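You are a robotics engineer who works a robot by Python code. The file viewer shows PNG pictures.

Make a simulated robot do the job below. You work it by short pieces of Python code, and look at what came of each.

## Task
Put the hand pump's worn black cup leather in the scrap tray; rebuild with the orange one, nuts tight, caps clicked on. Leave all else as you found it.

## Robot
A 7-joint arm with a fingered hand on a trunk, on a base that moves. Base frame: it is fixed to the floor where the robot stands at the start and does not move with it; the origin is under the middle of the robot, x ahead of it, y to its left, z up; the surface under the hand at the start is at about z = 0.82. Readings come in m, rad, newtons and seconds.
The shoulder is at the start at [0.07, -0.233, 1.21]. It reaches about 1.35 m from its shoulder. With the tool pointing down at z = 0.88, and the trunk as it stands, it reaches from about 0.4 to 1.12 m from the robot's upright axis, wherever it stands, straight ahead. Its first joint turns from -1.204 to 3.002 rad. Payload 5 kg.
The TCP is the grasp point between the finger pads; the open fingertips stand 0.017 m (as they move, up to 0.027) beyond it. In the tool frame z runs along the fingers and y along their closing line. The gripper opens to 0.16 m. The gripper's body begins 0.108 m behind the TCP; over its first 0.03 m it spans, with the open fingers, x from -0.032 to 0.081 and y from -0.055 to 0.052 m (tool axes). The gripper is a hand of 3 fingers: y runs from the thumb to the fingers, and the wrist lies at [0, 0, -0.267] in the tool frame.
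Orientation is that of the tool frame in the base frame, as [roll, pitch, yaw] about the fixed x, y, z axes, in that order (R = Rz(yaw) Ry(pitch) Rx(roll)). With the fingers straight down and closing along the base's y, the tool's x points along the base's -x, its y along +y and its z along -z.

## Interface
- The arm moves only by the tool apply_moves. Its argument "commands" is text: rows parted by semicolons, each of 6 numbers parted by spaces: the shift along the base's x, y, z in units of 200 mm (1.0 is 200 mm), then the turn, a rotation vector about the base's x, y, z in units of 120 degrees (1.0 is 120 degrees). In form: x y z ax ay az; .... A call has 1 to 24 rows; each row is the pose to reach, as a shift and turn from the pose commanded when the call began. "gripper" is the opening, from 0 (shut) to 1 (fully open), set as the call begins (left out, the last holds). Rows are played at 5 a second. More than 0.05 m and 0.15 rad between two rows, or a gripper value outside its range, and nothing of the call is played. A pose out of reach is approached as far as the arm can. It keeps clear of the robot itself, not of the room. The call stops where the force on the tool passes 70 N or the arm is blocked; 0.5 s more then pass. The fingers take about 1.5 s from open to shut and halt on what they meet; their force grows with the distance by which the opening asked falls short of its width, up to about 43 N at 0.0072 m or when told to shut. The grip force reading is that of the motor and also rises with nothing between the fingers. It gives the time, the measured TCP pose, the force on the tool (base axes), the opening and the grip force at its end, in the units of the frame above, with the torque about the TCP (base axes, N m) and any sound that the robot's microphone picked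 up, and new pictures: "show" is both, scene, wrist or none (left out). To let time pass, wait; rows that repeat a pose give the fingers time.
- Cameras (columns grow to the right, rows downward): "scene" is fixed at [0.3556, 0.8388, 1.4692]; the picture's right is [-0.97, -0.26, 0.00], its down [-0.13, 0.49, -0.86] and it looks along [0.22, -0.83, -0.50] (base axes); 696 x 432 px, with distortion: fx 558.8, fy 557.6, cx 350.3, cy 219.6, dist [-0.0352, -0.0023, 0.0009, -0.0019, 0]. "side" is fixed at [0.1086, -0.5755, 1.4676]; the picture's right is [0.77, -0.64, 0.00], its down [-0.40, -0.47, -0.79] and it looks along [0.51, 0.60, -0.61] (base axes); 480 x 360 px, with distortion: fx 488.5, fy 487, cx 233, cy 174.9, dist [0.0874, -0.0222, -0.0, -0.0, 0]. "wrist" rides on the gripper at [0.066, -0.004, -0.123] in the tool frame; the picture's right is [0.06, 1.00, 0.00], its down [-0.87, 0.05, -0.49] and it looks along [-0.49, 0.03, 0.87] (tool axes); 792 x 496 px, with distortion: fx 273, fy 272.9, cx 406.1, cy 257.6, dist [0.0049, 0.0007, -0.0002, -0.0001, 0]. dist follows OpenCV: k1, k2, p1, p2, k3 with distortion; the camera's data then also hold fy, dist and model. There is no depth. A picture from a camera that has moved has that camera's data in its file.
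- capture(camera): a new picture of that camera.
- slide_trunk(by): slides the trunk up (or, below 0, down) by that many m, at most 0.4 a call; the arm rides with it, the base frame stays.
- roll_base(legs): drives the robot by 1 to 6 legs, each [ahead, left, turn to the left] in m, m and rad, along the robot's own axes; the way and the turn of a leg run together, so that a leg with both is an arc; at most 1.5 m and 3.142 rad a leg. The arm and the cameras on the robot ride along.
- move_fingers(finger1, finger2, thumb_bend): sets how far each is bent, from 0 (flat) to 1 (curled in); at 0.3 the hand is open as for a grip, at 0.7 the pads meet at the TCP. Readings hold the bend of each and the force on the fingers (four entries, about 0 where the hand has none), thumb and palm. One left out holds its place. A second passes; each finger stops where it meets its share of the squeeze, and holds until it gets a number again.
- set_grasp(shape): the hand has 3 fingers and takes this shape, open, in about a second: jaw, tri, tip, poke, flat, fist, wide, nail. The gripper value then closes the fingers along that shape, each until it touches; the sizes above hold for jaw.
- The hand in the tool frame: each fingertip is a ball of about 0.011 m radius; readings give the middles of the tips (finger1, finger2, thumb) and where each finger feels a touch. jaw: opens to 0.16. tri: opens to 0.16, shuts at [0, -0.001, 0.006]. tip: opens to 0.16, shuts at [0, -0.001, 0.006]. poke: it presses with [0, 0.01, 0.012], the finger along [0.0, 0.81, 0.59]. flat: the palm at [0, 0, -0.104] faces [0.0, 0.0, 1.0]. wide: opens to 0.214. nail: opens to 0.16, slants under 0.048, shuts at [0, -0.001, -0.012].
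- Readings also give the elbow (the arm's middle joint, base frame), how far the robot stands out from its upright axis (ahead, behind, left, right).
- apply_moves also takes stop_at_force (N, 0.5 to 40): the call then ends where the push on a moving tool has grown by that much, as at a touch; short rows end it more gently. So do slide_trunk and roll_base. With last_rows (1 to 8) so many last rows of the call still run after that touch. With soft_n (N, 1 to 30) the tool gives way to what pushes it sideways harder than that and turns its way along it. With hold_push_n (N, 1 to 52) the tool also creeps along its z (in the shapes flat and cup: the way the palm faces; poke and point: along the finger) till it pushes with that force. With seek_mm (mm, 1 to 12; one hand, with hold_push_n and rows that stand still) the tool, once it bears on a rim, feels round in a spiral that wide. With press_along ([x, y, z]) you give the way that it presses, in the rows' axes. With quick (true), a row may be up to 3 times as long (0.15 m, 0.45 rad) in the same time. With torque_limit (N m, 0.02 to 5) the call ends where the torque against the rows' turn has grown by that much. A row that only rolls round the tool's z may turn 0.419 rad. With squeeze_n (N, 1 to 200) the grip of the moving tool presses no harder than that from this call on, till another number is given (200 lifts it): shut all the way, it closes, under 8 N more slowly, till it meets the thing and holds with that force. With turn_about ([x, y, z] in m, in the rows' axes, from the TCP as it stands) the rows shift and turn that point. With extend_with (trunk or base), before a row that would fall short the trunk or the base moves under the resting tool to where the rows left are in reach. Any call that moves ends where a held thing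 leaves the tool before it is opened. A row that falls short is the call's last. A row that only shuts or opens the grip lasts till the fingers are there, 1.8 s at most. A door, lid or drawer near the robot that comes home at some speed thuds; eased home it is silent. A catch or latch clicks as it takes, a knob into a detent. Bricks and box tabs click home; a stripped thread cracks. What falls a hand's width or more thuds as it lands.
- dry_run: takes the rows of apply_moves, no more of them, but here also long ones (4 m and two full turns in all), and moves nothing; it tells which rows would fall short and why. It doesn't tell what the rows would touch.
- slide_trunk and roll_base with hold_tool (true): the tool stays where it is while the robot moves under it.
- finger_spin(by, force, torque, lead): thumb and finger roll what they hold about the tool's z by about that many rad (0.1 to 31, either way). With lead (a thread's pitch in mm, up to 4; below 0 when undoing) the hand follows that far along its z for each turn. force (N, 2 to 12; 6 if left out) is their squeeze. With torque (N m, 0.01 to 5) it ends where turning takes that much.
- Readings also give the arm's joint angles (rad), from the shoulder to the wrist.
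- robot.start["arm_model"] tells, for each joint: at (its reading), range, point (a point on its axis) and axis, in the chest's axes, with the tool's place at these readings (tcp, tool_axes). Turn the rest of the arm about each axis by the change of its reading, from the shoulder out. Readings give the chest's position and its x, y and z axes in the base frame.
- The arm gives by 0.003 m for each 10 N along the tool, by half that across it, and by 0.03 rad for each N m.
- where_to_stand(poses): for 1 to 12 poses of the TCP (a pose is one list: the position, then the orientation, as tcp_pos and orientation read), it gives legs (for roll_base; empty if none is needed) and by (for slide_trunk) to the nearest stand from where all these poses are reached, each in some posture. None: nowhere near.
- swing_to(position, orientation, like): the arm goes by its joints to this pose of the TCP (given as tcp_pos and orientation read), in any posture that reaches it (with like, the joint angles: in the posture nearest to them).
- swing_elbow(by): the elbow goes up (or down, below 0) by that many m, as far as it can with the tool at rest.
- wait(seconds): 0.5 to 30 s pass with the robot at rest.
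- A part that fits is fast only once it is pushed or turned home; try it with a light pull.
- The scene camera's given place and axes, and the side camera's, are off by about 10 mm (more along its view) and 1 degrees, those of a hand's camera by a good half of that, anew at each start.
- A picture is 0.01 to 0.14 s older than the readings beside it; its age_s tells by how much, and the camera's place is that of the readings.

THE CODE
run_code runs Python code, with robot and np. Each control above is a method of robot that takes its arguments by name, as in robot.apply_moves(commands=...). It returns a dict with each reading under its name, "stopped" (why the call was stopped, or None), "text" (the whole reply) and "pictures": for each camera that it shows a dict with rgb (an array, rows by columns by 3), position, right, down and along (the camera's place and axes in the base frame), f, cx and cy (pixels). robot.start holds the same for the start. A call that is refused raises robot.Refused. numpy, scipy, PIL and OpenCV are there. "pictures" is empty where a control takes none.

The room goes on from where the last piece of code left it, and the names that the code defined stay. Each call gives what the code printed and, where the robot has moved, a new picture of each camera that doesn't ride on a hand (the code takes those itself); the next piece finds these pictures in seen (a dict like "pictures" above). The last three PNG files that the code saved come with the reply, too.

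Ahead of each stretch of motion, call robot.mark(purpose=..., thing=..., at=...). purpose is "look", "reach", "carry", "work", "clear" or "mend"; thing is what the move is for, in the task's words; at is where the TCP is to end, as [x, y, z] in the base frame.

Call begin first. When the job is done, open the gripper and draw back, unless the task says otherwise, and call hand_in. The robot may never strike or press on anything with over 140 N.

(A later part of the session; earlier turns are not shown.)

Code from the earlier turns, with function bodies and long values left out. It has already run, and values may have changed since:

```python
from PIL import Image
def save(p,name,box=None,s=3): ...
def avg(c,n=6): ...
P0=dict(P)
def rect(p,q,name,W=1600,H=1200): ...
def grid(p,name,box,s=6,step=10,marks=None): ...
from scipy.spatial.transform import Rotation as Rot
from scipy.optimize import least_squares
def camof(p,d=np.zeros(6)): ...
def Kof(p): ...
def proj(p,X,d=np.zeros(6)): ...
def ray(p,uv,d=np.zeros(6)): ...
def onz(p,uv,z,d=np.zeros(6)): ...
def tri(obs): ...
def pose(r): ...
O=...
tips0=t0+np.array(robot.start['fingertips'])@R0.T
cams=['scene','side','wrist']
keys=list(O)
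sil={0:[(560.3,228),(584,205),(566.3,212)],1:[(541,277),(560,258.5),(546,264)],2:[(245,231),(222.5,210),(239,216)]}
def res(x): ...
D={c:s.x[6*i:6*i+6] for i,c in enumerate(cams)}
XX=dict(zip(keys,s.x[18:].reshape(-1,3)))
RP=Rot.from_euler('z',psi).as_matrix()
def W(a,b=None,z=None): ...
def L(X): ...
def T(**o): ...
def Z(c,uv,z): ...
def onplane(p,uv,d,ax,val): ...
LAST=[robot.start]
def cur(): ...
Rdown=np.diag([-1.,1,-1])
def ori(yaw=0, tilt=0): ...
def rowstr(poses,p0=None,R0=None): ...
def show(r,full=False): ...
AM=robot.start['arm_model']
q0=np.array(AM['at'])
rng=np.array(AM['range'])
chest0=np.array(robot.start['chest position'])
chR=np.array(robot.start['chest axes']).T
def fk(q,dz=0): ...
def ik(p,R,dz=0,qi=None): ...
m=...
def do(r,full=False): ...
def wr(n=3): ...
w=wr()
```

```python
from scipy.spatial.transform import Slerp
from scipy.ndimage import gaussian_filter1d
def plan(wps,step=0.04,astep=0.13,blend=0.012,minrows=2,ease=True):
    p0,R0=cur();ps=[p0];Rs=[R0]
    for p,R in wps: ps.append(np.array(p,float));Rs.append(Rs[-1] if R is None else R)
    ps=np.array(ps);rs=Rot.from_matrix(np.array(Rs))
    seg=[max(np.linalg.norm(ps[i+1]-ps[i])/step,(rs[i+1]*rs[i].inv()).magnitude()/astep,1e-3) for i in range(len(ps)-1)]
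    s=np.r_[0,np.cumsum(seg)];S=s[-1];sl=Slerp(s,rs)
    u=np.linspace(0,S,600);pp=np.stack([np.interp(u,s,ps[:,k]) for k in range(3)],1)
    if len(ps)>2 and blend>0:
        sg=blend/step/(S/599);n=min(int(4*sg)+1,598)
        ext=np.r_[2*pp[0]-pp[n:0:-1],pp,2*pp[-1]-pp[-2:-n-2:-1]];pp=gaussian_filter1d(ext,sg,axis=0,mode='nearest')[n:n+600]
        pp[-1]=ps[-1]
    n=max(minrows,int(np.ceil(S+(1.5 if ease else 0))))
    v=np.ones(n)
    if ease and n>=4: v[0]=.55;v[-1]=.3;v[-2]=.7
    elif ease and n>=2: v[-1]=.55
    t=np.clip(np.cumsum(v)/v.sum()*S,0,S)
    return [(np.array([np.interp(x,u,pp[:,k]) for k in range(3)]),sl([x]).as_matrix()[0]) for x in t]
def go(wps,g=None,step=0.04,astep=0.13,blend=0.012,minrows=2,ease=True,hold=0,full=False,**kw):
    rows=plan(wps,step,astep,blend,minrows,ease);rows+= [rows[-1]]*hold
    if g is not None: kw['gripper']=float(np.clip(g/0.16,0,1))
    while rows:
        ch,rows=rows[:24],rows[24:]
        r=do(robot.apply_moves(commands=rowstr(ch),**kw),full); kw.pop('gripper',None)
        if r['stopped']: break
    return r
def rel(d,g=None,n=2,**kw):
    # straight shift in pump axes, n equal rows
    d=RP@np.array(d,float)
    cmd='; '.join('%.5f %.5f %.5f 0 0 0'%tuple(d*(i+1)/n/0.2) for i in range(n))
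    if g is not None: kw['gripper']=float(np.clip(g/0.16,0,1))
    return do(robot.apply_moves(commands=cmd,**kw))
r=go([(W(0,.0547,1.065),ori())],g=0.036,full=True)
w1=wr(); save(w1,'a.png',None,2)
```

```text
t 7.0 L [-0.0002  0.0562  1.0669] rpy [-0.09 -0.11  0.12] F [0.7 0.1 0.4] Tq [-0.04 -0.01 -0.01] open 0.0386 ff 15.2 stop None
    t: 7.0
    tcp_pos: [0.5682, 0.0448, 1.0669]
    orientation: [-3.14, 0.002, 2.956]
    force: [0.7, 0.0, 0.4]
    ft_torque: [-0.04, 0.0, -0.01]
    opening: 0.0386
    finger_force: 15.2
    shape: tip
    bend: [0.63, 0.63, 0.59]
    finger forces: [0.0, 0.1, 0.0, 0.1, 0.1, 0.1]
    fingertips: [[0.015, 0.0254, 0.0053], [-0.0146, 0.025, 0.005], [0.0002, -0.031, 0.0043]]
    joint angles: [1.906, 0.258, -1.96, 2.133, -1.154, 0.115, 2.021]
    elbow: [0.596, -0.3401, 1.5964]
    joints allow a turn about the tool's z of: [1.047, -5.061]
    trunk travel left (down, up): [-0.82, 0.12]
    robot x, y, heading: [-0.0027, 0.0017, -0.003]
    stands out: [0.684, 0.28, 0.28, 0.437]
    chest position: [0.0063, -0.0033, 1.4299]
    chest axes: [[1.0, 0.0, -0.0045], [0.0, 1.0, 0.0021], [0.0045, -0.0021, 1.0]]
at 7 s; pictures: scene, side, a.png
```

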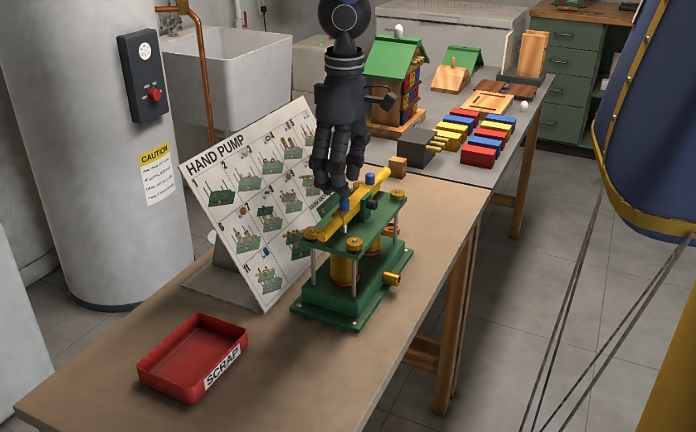

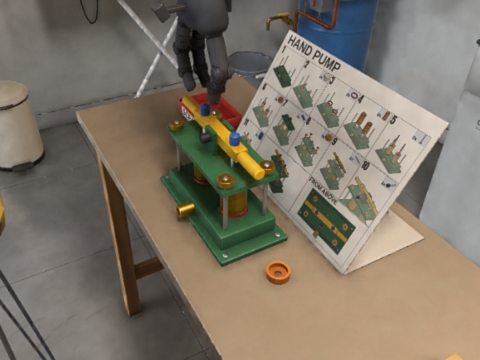

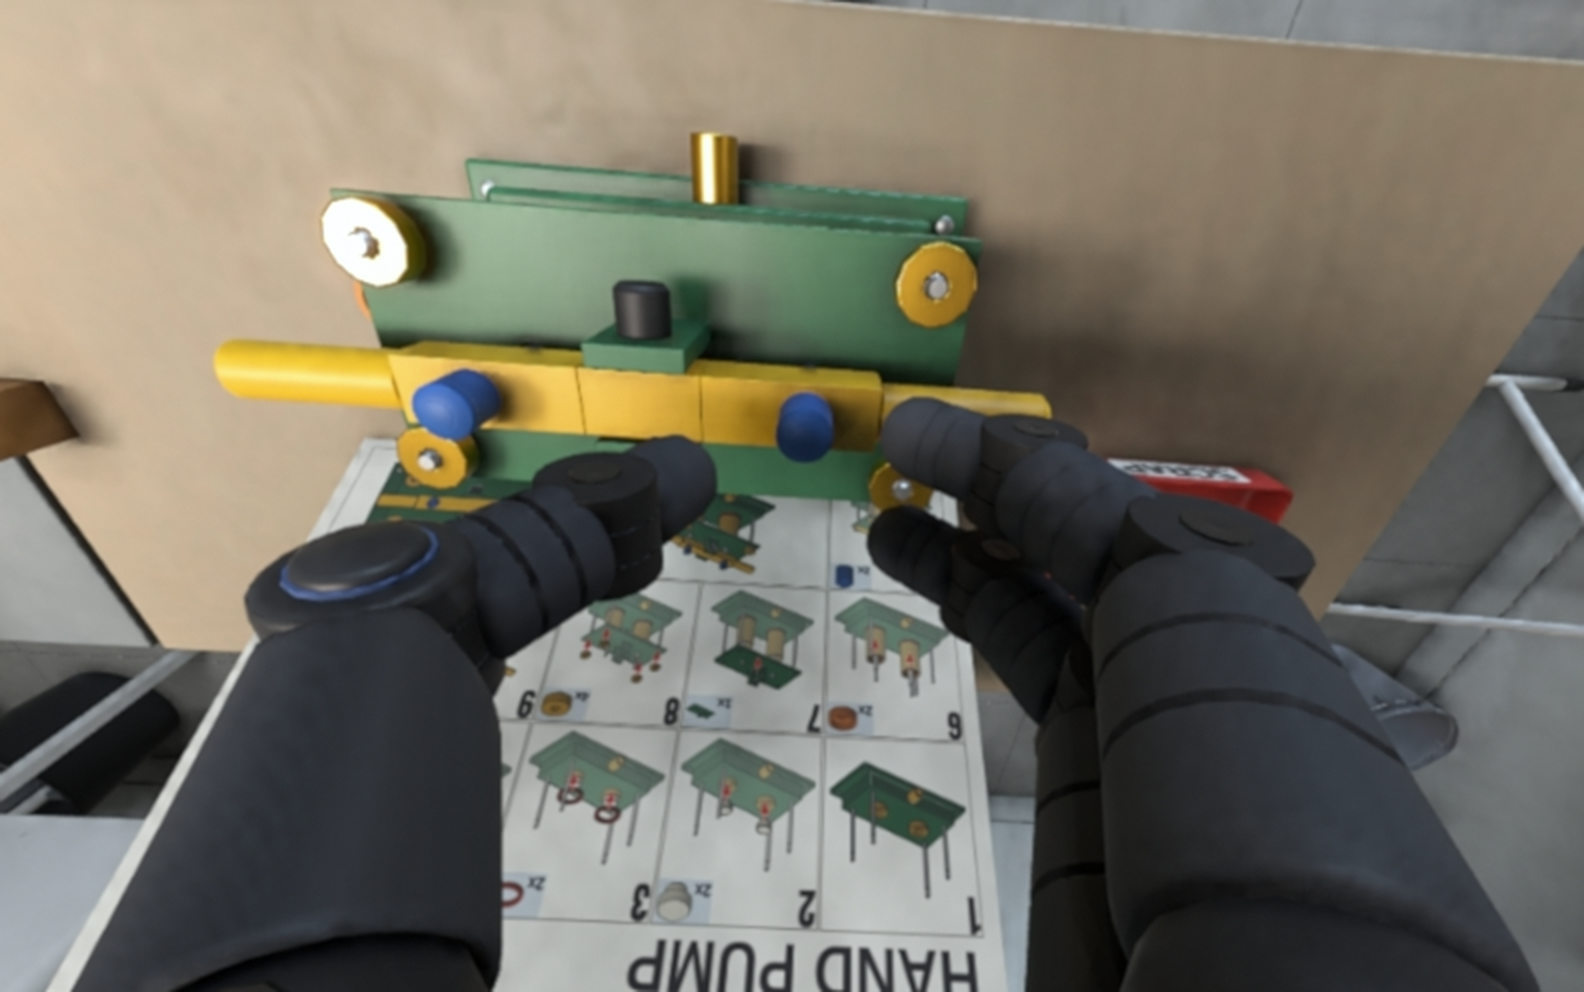

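```python
w1=wr(6); s1=avg('scene',4); d1=avg('side',4)
r1=robot.capture(camera='wrist'); print(r1['tcp_pos'],r1['orientation'],r1['fingertips'])
pts=np.array([XX[k] for k in ['NL','FL','NR','FR','capL','capR','scNL','scNR','plNL','plNR','bNR','bNL']])
m=proj(w1,pts,D['wrist']);print(m)
grid(w1,'a.png',(100,60,330,260),6,marks=m)
grid(w1,'b.png',(330,60,560,300),6,marks=m)
t1,R1=pose(r1);tips1=t1+np.array(r1['fingertips'])@R1.T
print(proj(s1,tips1,D['scene']),proj(d1,tips1,D['side']),proj(w1,tips1,D['wrist']))
grid(d1,'c.png',(150,0,280,150),8,marks=proj(d1,tips1,D['side']))
```

```text
Traceback (most recent call last):
  File "code12", line 3, in <module>
    r1=robot.capture(camera='wrist'); print(r1['tcp_pos'],r1['orientation'],r1['fingertips'])
                                            ~~^^^^^^^^^^^
KeyError: 'tcp_pos'
at 7 s; pictures: none, as the robot has not moved
```

```python
print(r1.keys(), r1['text']); print({k:v for k,v in w1.items() if k!='rgb'})
r1=LAST[0]
pts=np.array([XX[k] for k in ['NL','FL','NR','FR','capL','capR','scNL','scNR','plNL','plNR','bNR','bNL']])
m=proj(w1,pts,D['wrist']);print(m)
grid(w1,'a.png',(100,60,330,260),6,marks=m)
grid(w1,'b.png',(330,60,560,300),6,marks=m)
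t1,R1=pose(r1);tips1=t1+np.array(r1['fingertips'])@R1.T
print(proj(s1,tips1,D['scene']),proj(d1,tips1,D['side']),proj(w1,tips1,D['wrist']))
grid(d1,'c.png',(150,0,280,150),8,marks=proj(d1,tips1,D['side']))
for p,rr in [(P0['wrist'],robot.start),(w,None),(w1,r1)]:
    if rr is None: continue
    t,R=pose(rr);c,Rc=camof(p);print((c-t)@R,Rot.from_matrix(R.T@Rc).as_rotvec())
```

```text
dict_keys(['stopped', 'text', 'taken', 'pictures']) taken
{'position': array([0.502 , 0.0534, 1.1907]), 'right': array([ 0.1236,  0.9923, -0.0029]), 'down': array([ 0.8637, -0.1062,  0.4927]), 'along': array([ 0.4887, -0.0633, -0.8702]), 'f': 273.0, 'cx': 406.1, 'cy': 257.6, 'fy': 272.9, 'dist': array([ 0.0049,  0.0007, -0.0002, -0.0001,  0.    ]), 'model': 'radial', 'age_s': 0.13}
[[469.9239 143.8414]
 [452.8594 245.6404]
 [179.2824 122.7132]
 [214.214  231.2345]
 [403.6553 219.0353]
 [220.0566 208.0289]
 [474.3906 110.1168]
 [243.587   92.6752]
 [491.9805 120.1658]
 [163.7809  96.3621]
 [232.0947  79.5393]
 [484.1842  99.5887]]
[[344.9261 191.0212]
 [328.7161 187.0326]
 [351.5051 175.0254]] [[189.6624  85.2038]
 [204.5946  81.5402]
 [211.5498  96.3758]] [[460.4988 218.9281]
 [450.8701 270.6607]
 [344.2024 240.5767]]
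[ 0.0667 -0.0029 -0.1253] [-0.4112 -0.387   1.4708]
[ 0.0664 -0.004  -0.1239] [-0.4104 -0.3875  1.4728]
at 7 s; pictures: a.png, b.png, c.png
```

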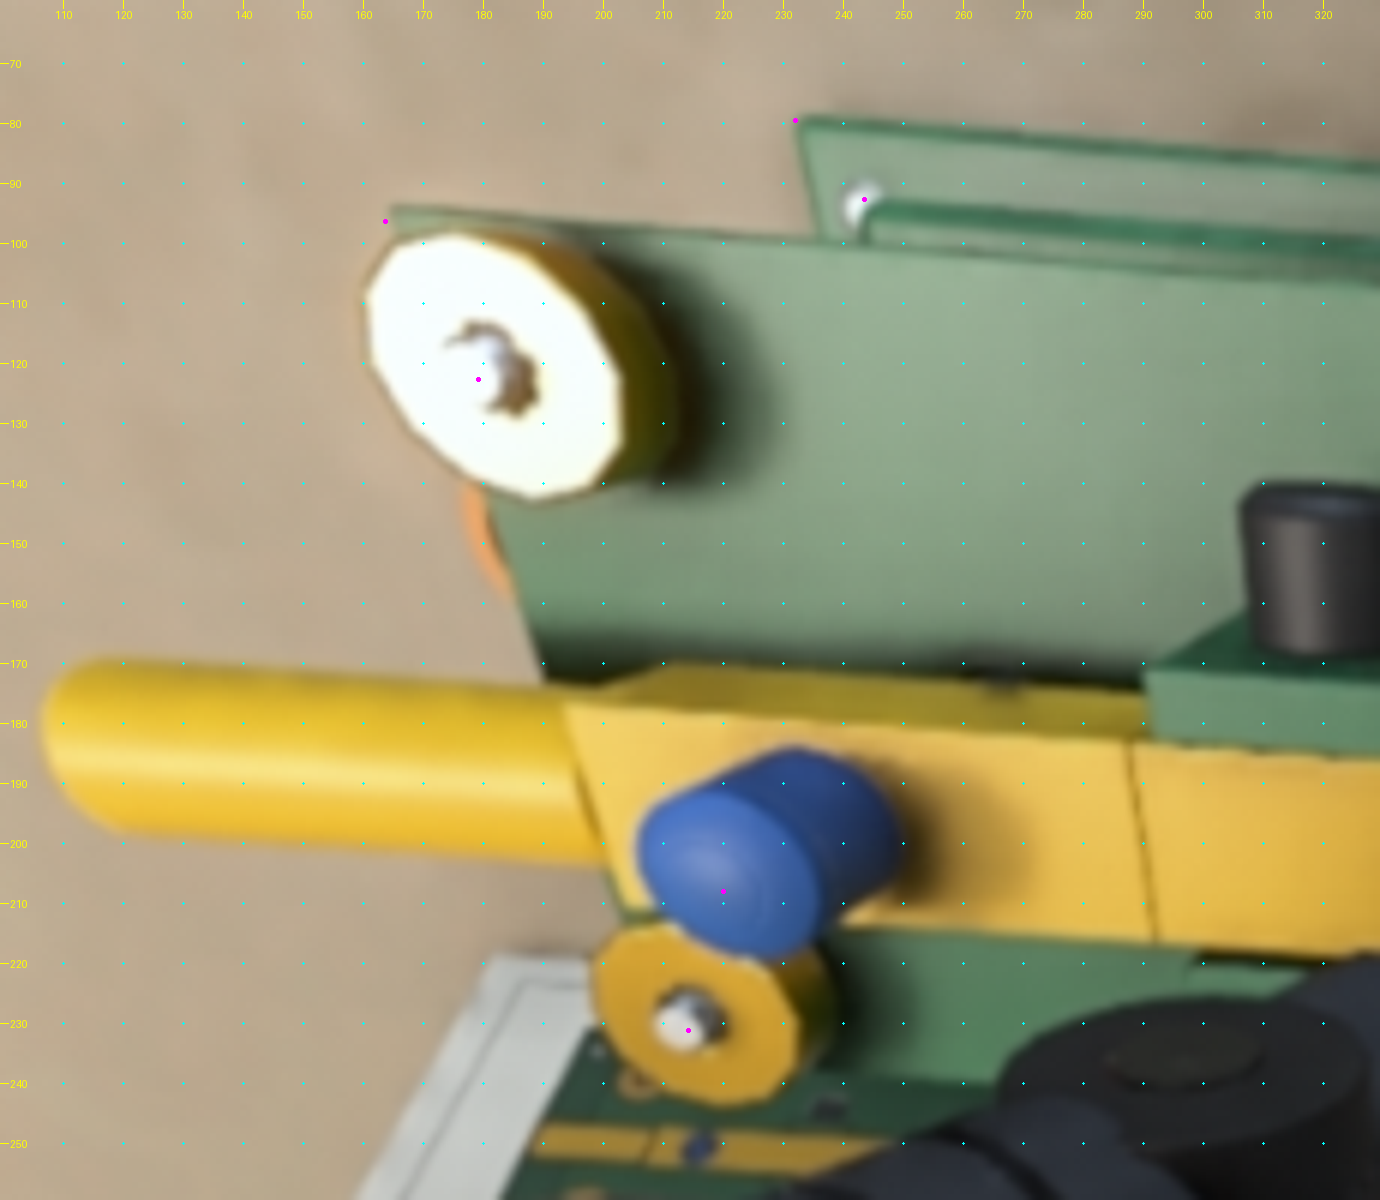

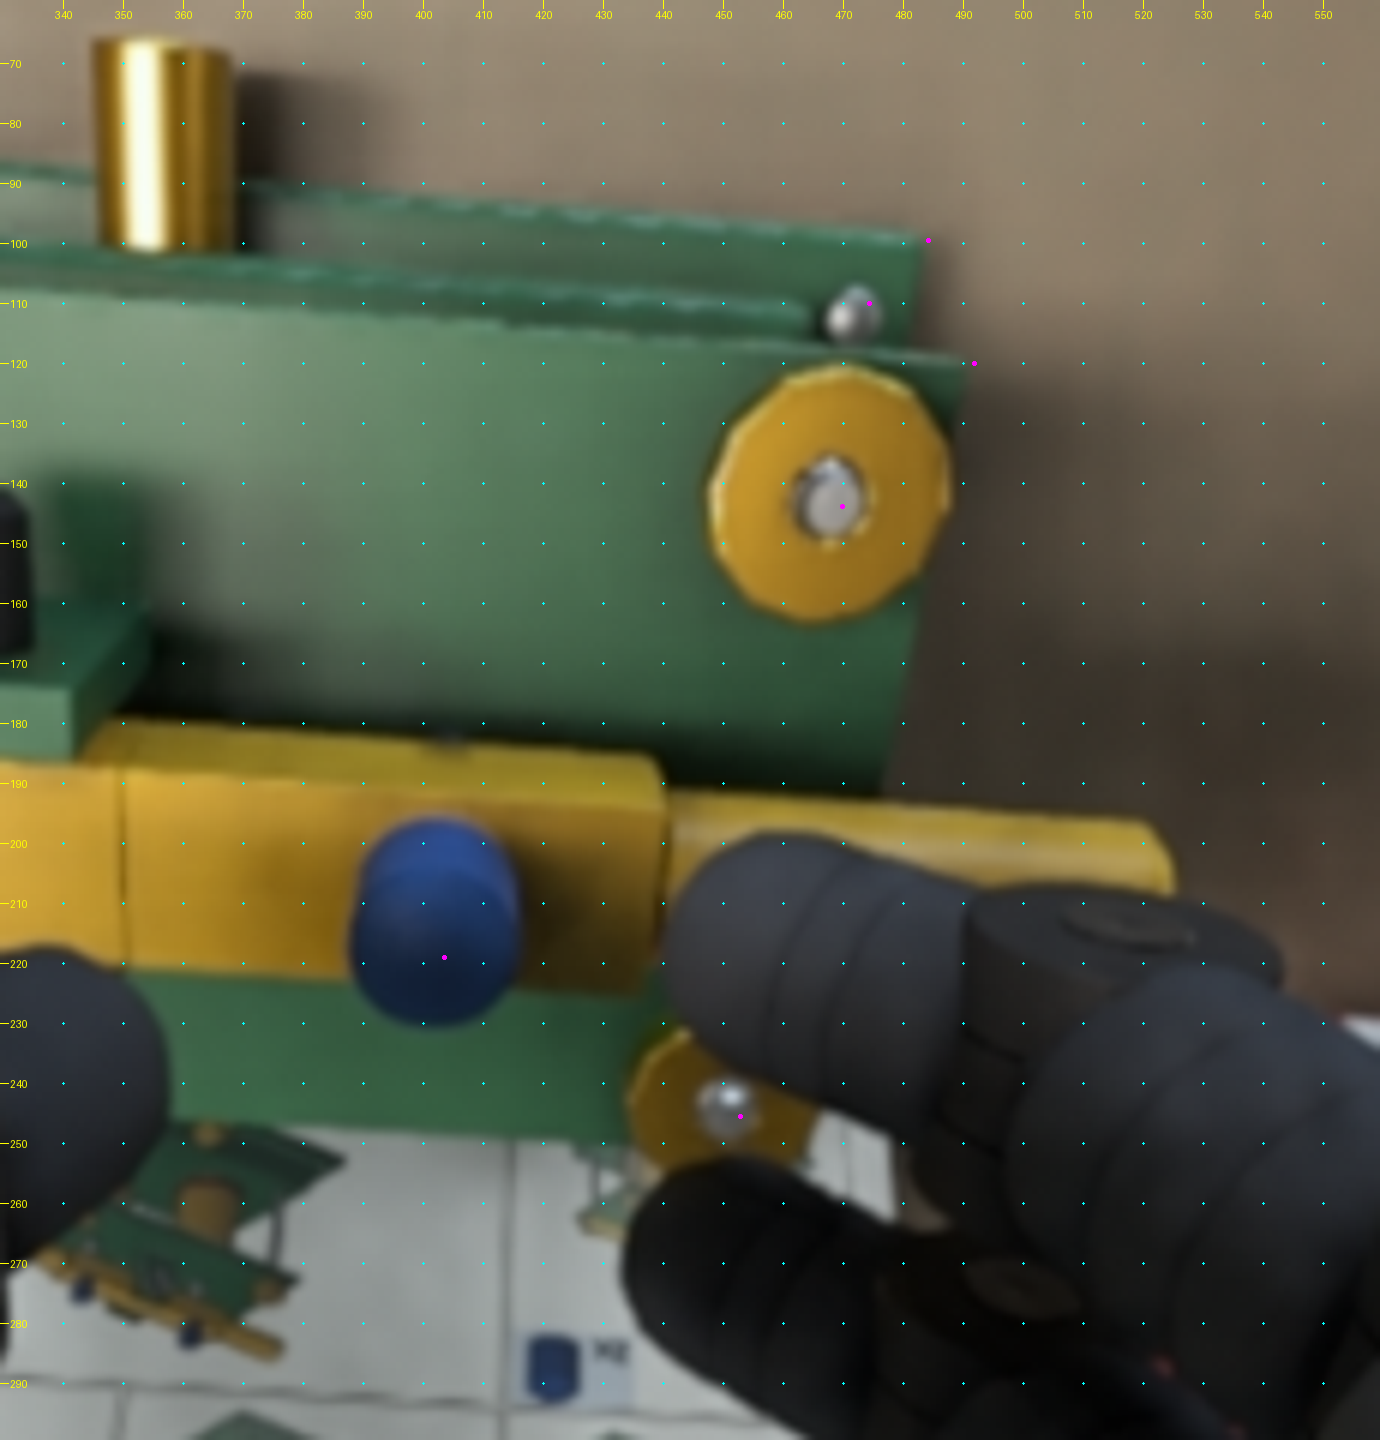

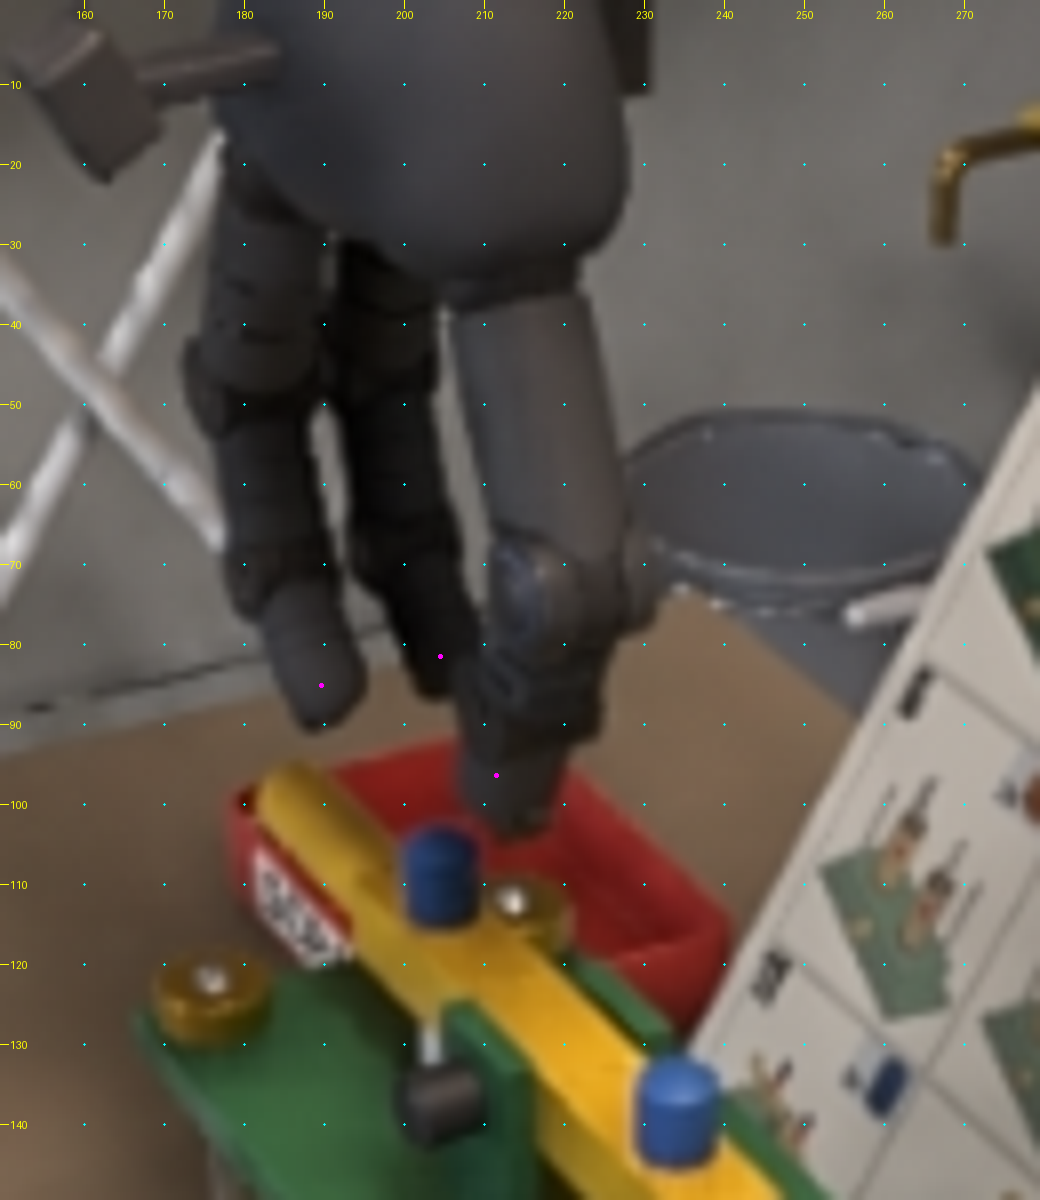

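```python
rr=robot.dry_run(commands='0 0 0 0 0 0');print(rr); print(tips1)
for i in range(3):
    p=robot.capture(camera='wrist')['pictures']['wrist'];print(p['position'],p['right'],p['along'])
# finger joints from wrist picture, on planes x=const of the tool
def ontool(p,uv,ax,val,r=None):
    t,R=pose(r or LAST[0]);c,v=ray(p,uv,D['wrist']);c=(c-t)@R;v=v@R;o=c+v*((val-c[ax])/v[:,ax])[:,None];return o
print('thumb DIP,PIP',ontool(w1,[(297,235)],0,.015),ontool(w1,[(180,281)],0,.019))
print('f1 DIP,PIP',ontool(w1,[(518,215)],0,.029),ontool(w1,[(608,262)],0,.030))
grid(w1,'a.png',(100,190,420,400),4,marks=proj(w1,tips1,D['wrist']))
grid(s1,'b.png',(290,0,410,220),6,marks=proj(s1,tips1,D['scene']))
```

```text
{'stopped': None, 'text': 'every row is in reach\nfingertips at the last pose, as now bent (base frame): [[0.557, 0.071, 1.061], [0.586, 0.065, 1.061], [0.561, 0.014, 1.062]]', 'every row is in reach': '', 'fingertips at the last pose, as now bent (base frame)': [[0.557, 0.071, 1.061], [0.586, 0.065, 1.061], [0.561, 0.014, 1.062]], 'pictures': {}}
[[0.5582 0.0725 1.0615]
 [0.5872 0.0667 1.0619]
 [0.5623 0.0144 1.0626]]
[0.502  0.0534 1.1907] [ 0.1236  0.9923 -0.0029] [ 0.4887 -0.0633 -0.8702]
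[0.502  0.0534 1.1907] [ 0.1236  0.9923 -0.0029] [ 0.4887 -0.0633 -0.8702]
[0.502  0.0534 1.1907] [ 0.1236  0.9923 -0.0029] [ 0.4887 -0.0633 -0.8702]
thumb DIP,PIP [[ 0.015  -0.0433 -0.0219]] [[ 0.019  -0.0594 -0.0601]]
f1 DIP,PIP [[ 0.029   0.0396 -0.0231]] [[ 0.03    0.0509 -0.057 ]]
at 7 s; pictures: scene, side, a.png, b.png
```

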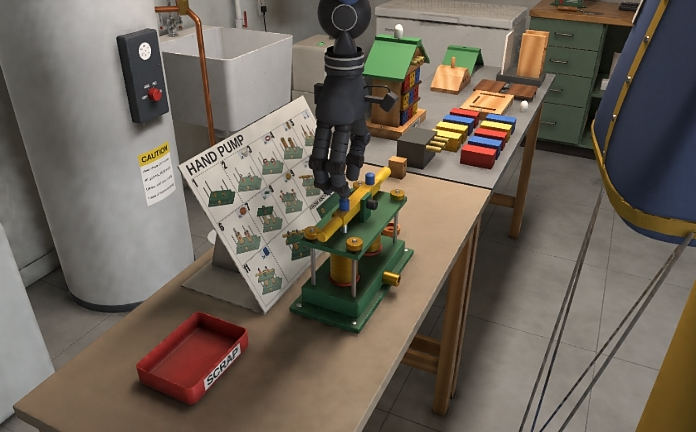

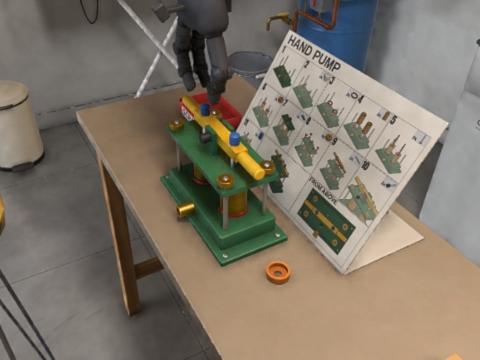

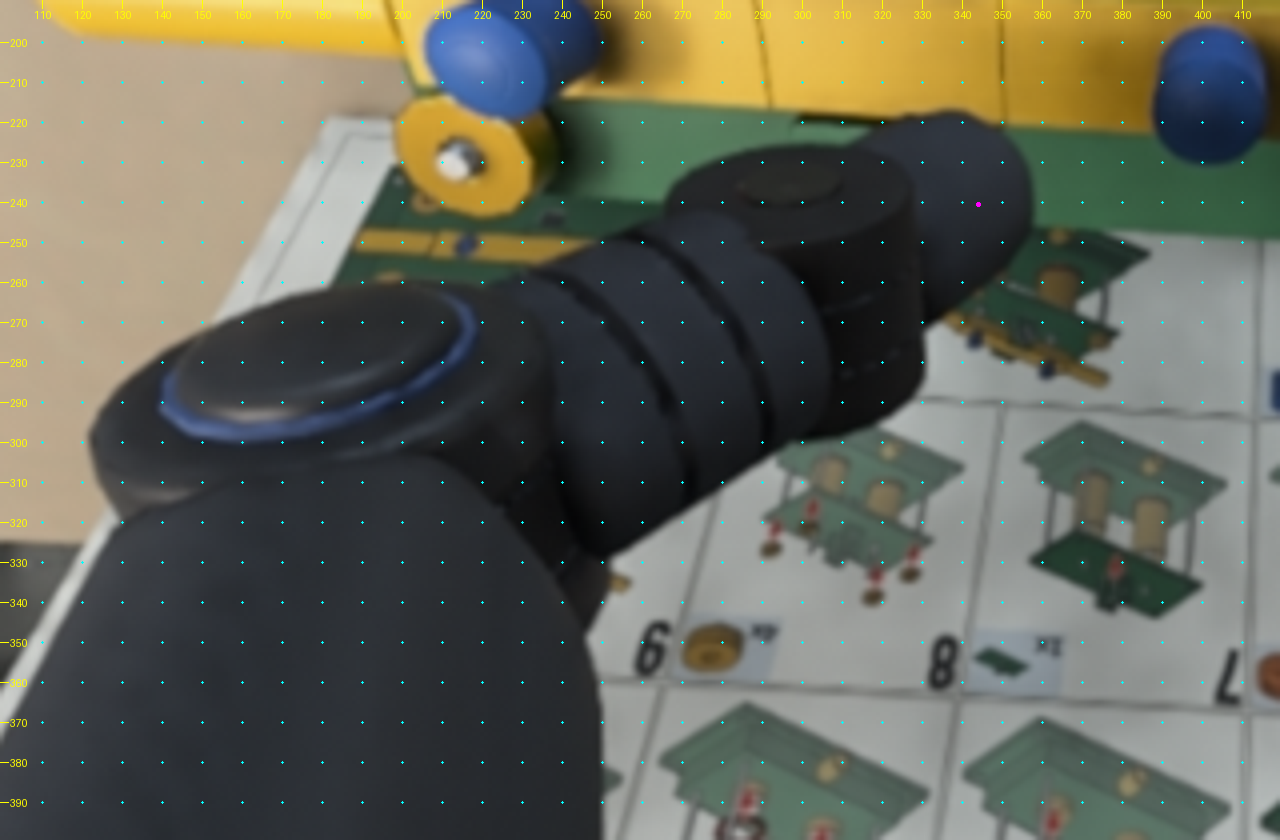

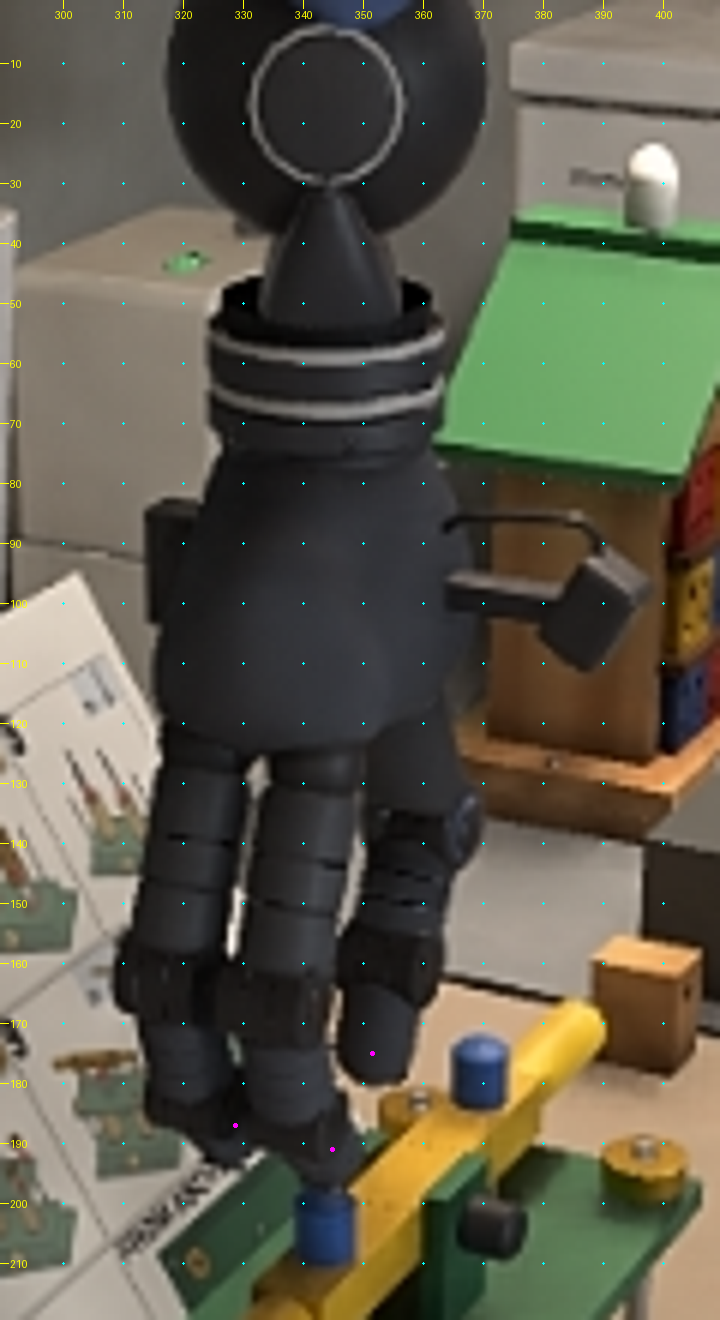

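```python
V={'scene':(P0['scene'],'scene'),'side':(P0['side'],'side'),'wrist':(P0['wrist'],'wrist'),'w1':(w1,'wrist')}
for k,uv in dict(NL=(468.3,143.5),FR=(212.5,230.5),FL=(451.3,245.3),NR=(177.8,122),capL=(402,217.5),capR=(220.8,205.2),scNL=(471.8,112),scNR=(243.8,93.8),plNR=(164.3,94.3),plNL=(490.7,119.7),bNR=(232.3,78.7),bNL=(483.7,99)).items(): O[k]['w1']=uv
O['shBR']['w1']=(181.3,218.7)
SIL=[('wrist',tips0[0],sil[0]),('wrist',tips0[1],sil[1]),('w1',tips1[0],[(440,219),(461,197.7),(446,204.5),(446,233.5)]),('w1',tips1[1],[(433,271),(452,252.5),(438.5,258),(438,284)])]
TIP=[('scene',tips0[0],(329,116.7)),('scene',tips0[1],(308.6,115.2)),('side',tips1[0],(189,84.5)),('scene',tips1[0],(344.3,191))]
def ba():
    global D,XX,keys,DV
    keys=list(O);wv=[v for v in V if V[v][1]=='wrist']
    X0=np.array([tri([(V[v][0],uv,D[V[v][1]]) for v,uv in O[k].items()]) for k in keys])
    def un(x):
        Dd={c:x[6*i:6*i+6] for i,c in enumerate(cams)};E={v:x[18+6*i:24+6*i] for i,v in enumerate(wv)}
        return Dd,E,{v:Dd[V[v][1]]+E.get(v,0) for v in V},dict(zip(keys,x[18+6*len(wv):].reshape(-1,3)))
    def res(x):
        Dd,E,DV,kk=un(x);r=[]
        for k in keys:
            for v,uv in O[k].items(): r+=list((proj(V[v][0],kk[k],DV[v])[0]-uv)/0.6)
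        for v,X,uv in TIP: r+=list((proj(V[v][0],X,DV[v])[0]-uv)/0.8)
        for v,X,pts in SIL:
            c,vv=ray(V[v][0],pts,DV[v]); r+=list((np.linalg.norm(np.cross(vv,X-c),axis=1)-0.011)/0.001)
        for c,s in zip(cams,[1,1,.6]): r+=list(Dd[c][:3]/(np.array([.006,.006,.009])*s))+list(Dd[c][3:]/(0.012*s))
        for v in wv: r+=list(E[v][:3]/.0004)+list(E[v][3:]/.001)
        zs=[kk[k][2] for k in ['NL','FL','NR','FR']]; r+=list((zs-np.mean(zs))/0.0003)
        r+=[(kk['scNL'][2]-kk['scNR'][2])/.0005]
        return np.array(r)
    s=least_squares(res,np.r_[np.concatenate([D[c] for c in cams]),np.zeros(6*len(wv)),X0.ravel()],loss='soft_l1')
    D,E,DV,XX=un(s.x);print(D,s.cost);print(E)
    for k in keys: print(k,L(XX[k]),[ (proj(V[v][0],XX[k],DV[v])[0]-uv).round(1).tolist() for v,uv in O[k].items()])
ba()
```

```text
{'scene': array([-0.0006, -0.0023, -0.0129, -0.0011,  0.0131, -0.0092]), 'side': array([ 0.0015,  0.0013, -0.0116,  0.0004,  0.0057, -0.0075]), 'wrist': array([-0.0004,  0.0005,  0.0055, -0.0069, -0.0043, -0.0019])} 29.321312312210353
{'wrist': array([ 0.    ,  0.    ,  0.    , -0.0003, -0.0007,  0.0005]), 'w1': array([-0.    , -0.    ,  0.    ,  0.0002,  0.0006, -0.0005])}
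NL [-0.0406  0.0951  0.9827] [[-0.0, -0.2], [0.1, 0.1], [-0.1, 0.1], [0.1, -0.1]]
FL [0.0387 0.0951 0.9826] [[0.0, -0.4], [-0.4, -0.2], [-0.3, 0.3], [0.1, -0.1]]
NR [-0.0411 -0.1008  0.9828] [[-0.0, 0.4], [0.5, 0.1], [-0.5, 0.1], [0.3, -0.2]]
FR [ 0.0383 -0.1009  0.9827] [[-0.1, -0.3], [0.4, -0.6], [-0.4, -0.2], [0.3, -0.2]]
capL [-0.0014  0.0524  1.0288] [[0.2, 0.2], [-0.2, -0.1], [-0.3, 0.0], [0.1, 0.1]]
capR [-0.0014 -0.0575  1.0279] [[0.3, 1.0], [0.2, -0.0], [0.5, -0.3], [-0.2, 0.3]]
scNL [-0.0576  0.1251  0.8359] [[0.1, -0.6], [0.3, 0.4], [-0.4, 1.6], [0.9, -0.7]]
scNR [-0.0583 -0.1293  0.836 ] [[-0.1, 0.2], [-0.1, 0.2], [0.0, 1.9], [-0.2, -0.4]]
shTL [0.253  0.1623 1.0849] [[-0.5, -0.2], [-0.3, -0.2], [-0.3, -0.4]]
shBL [0.1029 0.1626 0.8241] [[-0.1, -0.0], [-0.0, -0.1]]
shBR [ 0.1024 -0.2566  0.8263] [[-0.1, -0.0], [-1.6, -1.0], [0.8, 0.6]]
cup [ 0.0044 -0.2017  0.8356] [[-0.2, -0.1], [-0.1, 0.1]]
plNL [-0.0555  0.1112  0.9683] [[0.6, -0.3], [0.2, 0.7], [0.5, 0.3], [-0.0, 0.0]]
plNR [-0.0557 -0.1165  0.9669] [[0.3, 0.4], [-0.3, 0.1], [0.4, -0.1], [-0.3, 0.4]]
bNR [-0.071  -0.1402  0.8331] [[-0.0, -0.1], [-0.3, 0.2], [0.5, 0.0], [-0.3, 0.2]]
bNL [-0.0699  0.1357  0.8324] [[0.3, 0.3], [0.1, -0.4], [0.2, -0.3], [-0.2, 0.3]]
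at 7 s; pictures: none, as the robot has not moved
```

```python
C=np.mean([XX[k] for k in ['NL','FL','NR','FR']],0);C[2]=0;print(C)
r=go([(W(0,.0550-.0015,1.028),ori())],step=0.015,stop_at_force=6)
w2=wr(); 
r=rel([0,0,0],g=0,n=1,squeeze_n=30); print(r['text'])
w3=wr(); 
def pair(ps,name,box,s=3):
    ims=[Image.fromarray(p['rgb']).crop(box) for p in ps];im=Image.new('RGB',(ims[0].width*len(ims),ims[0].height))
    for i,x in enumerate(ims): im.paste(x,(i*x.width,0))
    im.resize((int(im.width*s),int(im.height*s)),Image.BICUBIC).save(name)
pair([w2,w3],'a.png',(290,150,510,330),3.5)
```

```text
[ 0.5562 -0.013   0.    ]
t 9.0 L [-0.0001  0.0524  1.0286] rpy [-0.09 -0.11  0.12] F [ 0.9 -0.1  1. ] Tq [-0.03  0.01 -0.02] open 0.0371 ff 0.0 stop None
    finger forces: [0.0, 0.1, 0.1, 0.1, 0.0, 0.0]
    fingertips: [[0.0152, 0.0276, 0.0065], [-0.0145, 0.0283, 0.0058], [-0.0004, -0.0302, 0.0056]]
    joints allow a turn about the tool's z of: [1.047, -5.061]
t 9.7 L [-0.0002  0.0519  1.0286] rpy [-0.09  0.    0.12] F [ 0.3 -0.1  0.6] Tq [-0.03  0.03  0.05] open 0.0249 ff 0.0 stop None
    mean force: [0.22, -0.22, 1.05]
    finger forces: [0.1, 0.0, 0.1, 0.0, 0.4, 0.0]
    fingertips: [[0.0152, 0.0213, 0.0067], [-0.0152, 0.022, 0.0059], [0.0001, -0.0234, 0.0039]]
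    touch: [-, -, [0.0011, -0.0262, 0.0185]]
    joints allow a turn about the tool's z of: [1.047, -5.061]
t: 9.7
tcp_pos: [0.5657, 0.038, 1.0286]
orientation: [-3.14, 0.0, 2.956]
force: [0.3, -0.2, 0.6]
mean force: [0.22, -0.22, 1.05]
ft_torque: [-0.02, 0.03, 0.05]
opening: 0.0249
finger_force: 0.0
shape: tip
bend: [0.64, 0.64, 0.64]
finger forces: [0.1, 0.0, 0.1, 0.0, 0.4, 0.0]
fingertips: [[0.0152, 0.0213, 0.0067], [-0.0152, 0.022, 0.0059], [0.0001, -0.0234, 0.0039]]
touch: [-, -, [0.0011, -0.0262, 0.0185]]
joint angles: [1.862, 0.255, -1.998, 2.128, -1.133, 0.058, 2.011]
elbow: [0.6062, -0.3419, 1.5726]
joints allow a turn about the tool's z of: [1.047, -5.061]
trunk travel left (down, up): [-0.82, 0.12]
robot x, y, heading: [-0.0027, 0.0017, -0.003]
stands out: [0.69, 0.28, 0.28, 0.436]
chest position: [0.0058, -0.0034, 1.4271]
chest axes: [[1.0, 0.0, -0.0045], [0.0, 1.0, 0.0022], [0.0045, -0.0022, 1.0]]
at 11 s; pictures: scene, side, a.png
```

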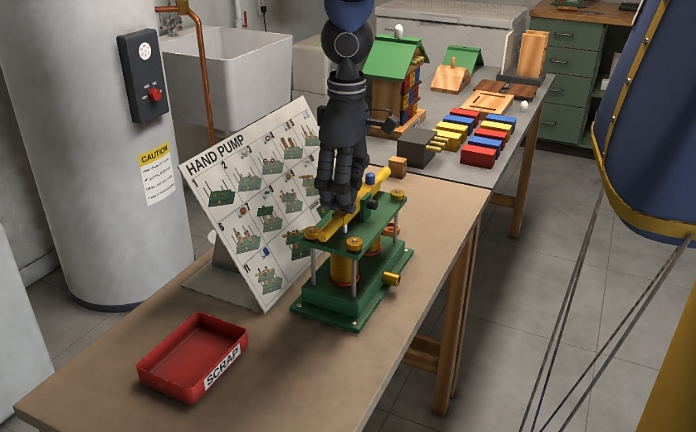

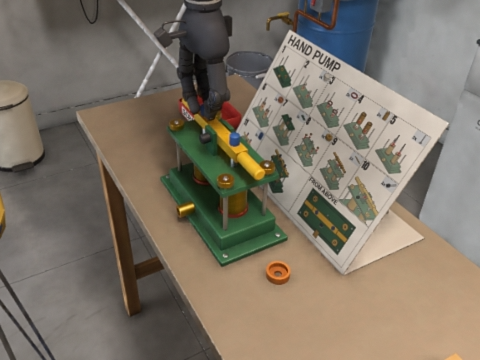

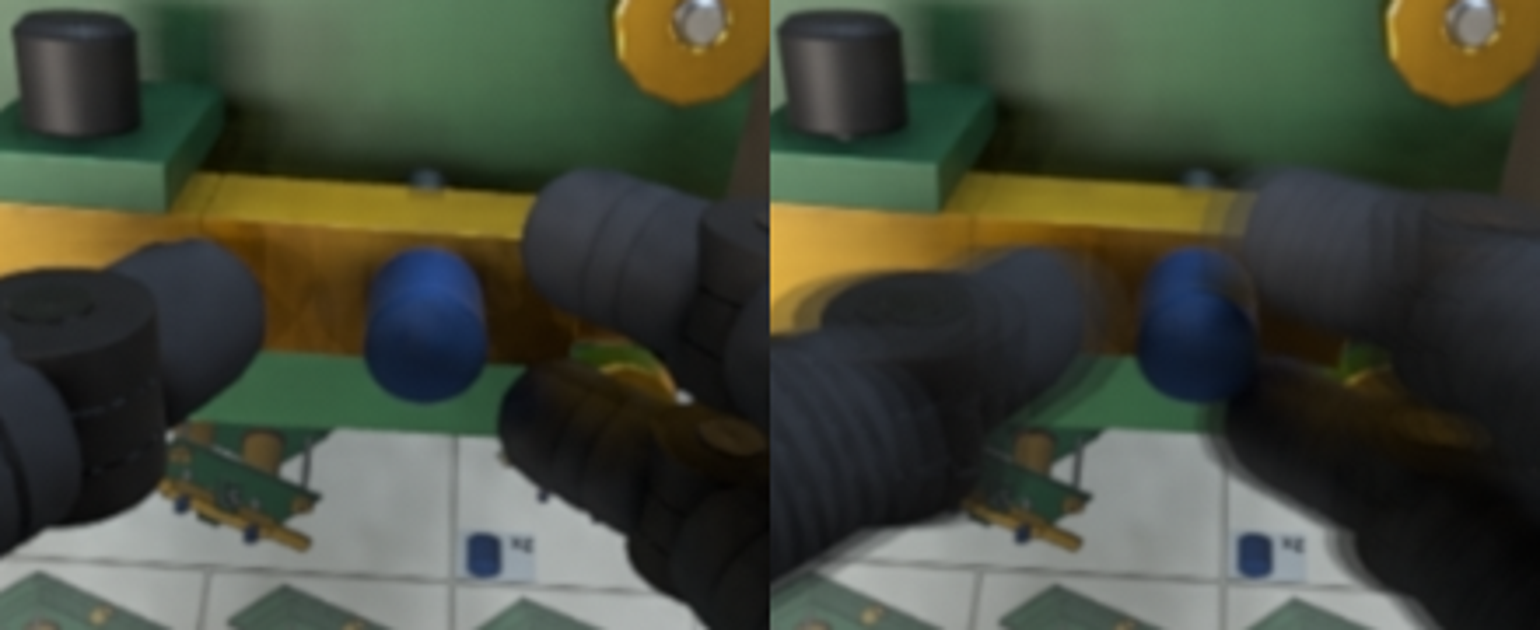

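```python
r=do(robot.wait(seconds=0.5))
w3=wr(); pair([w2,w3],'a.png',(290,150,510,330),3.5)
```

```text
t 11.1 L [-0.0005  0.0524  1.0281] rpy [-0.09 -0.11  0.12] F [-1.3 -1.4 -0.4] Tq [ 0.03 -0.03 -0.01] open 0.0074 ff 24.5 stop None
    mean force: [0.3, -0.39, 0.75]
    finger forces: [10.8, 17.3, 0.0, 0.1, 19.4, 0.1]
    fingertips: [[0.0158, 0.0081, 0.0032], [-0.0144, 0.0161, 0.0042], [-0.0002, -0.0102, 0.0029]]
    touch: [[0.0083, 0.0075, 0.0039], [-0.0089, 0.0134, 0.0067], [-0.0018, -0.0009, 0.0032]]
at 11 s; pictures: scene, side, a.png
```

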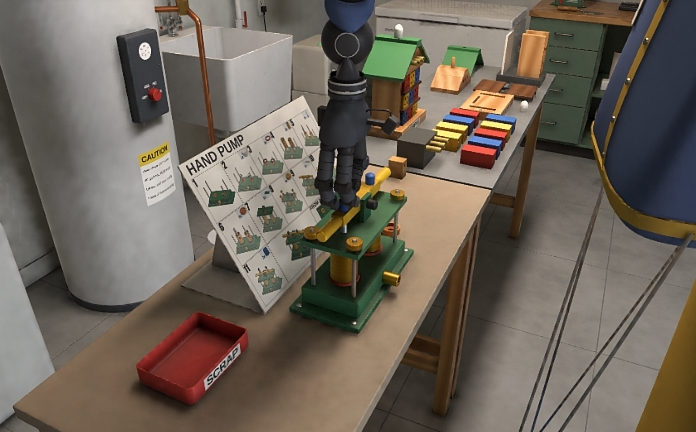

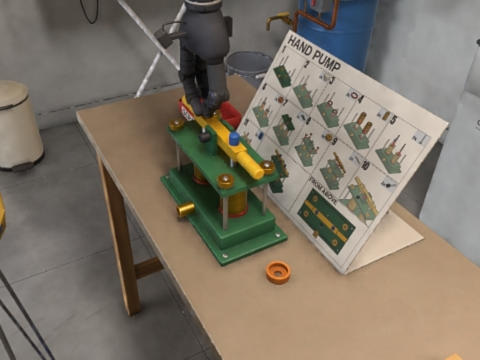

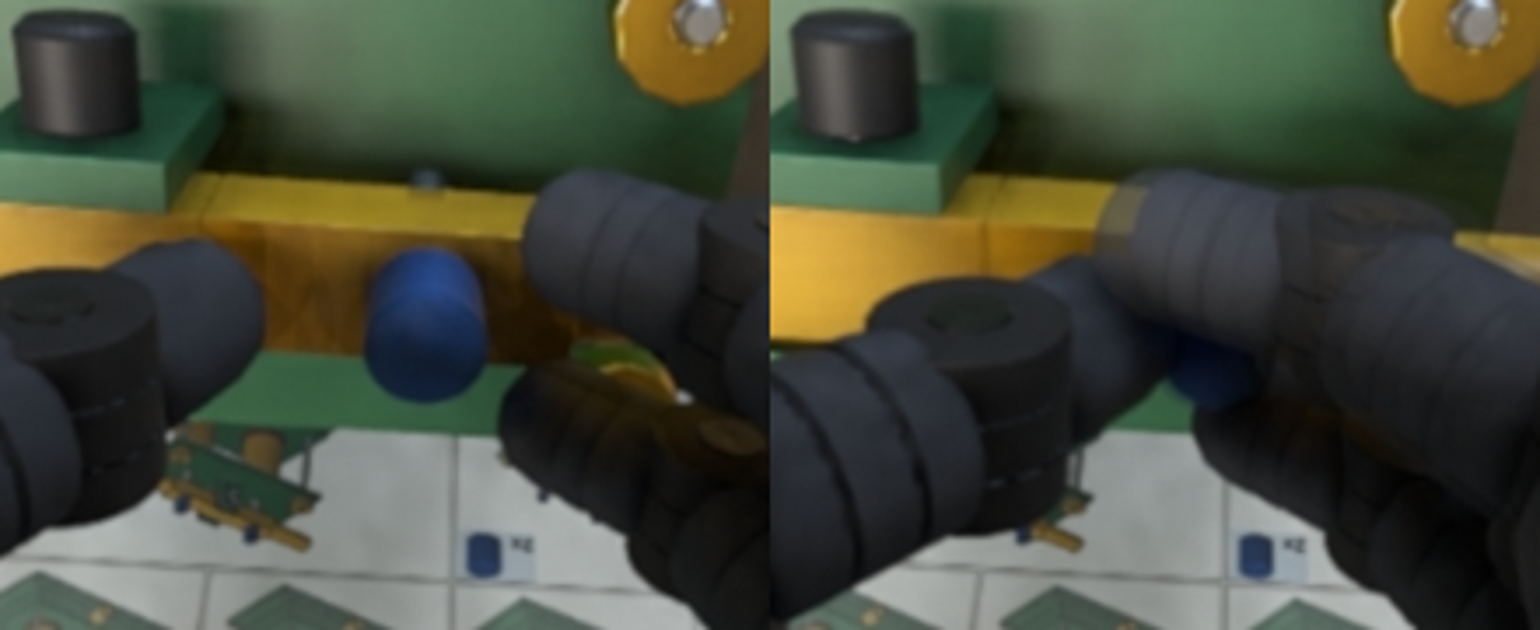

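```python
robot.mark(purpose='work',thing='left blue cap (pull off)',at=list(W(0,.0535,1.05)))
r=rel([0,0,.009],n=3,stop_at_force=25)
w4=wr(); d=avg('side',3); s=avg('scene',3)
pair([w3,w4],'a.png',(290,150,510,330),3.5)
pair([d1,d],'b.png',(160,60,280,190),6)
pair([s1,s],'c.png',(300,150,410,270),6)
```

```text
t 12.5 L [-0.0012  0.051   1.0366] rpy [-0.21  0.    0.  ] F [ 0.7 -6.4 -0.7] Tq [ 0.03  0.02 -0.02] open 0.0005 ff 30.4 stop None
    finger forces: [0.1, 0.0, 0.0, 0.0, 15.7, 0.1]
    fingertips: [[0.0155, -0.0001, 0.0003], [-0.0148, 0.003, 0.0013], [0.0004, -0.0035, 0.0012]]
    touch: [-, -, [0.0001, 0.0009, 0.0022]]
    joints allow a turn about the tool's z of: [1.047, -5.061]
    heard: pop
at 13 s; pictures: scene, side, a.png, b.png, c.png
```

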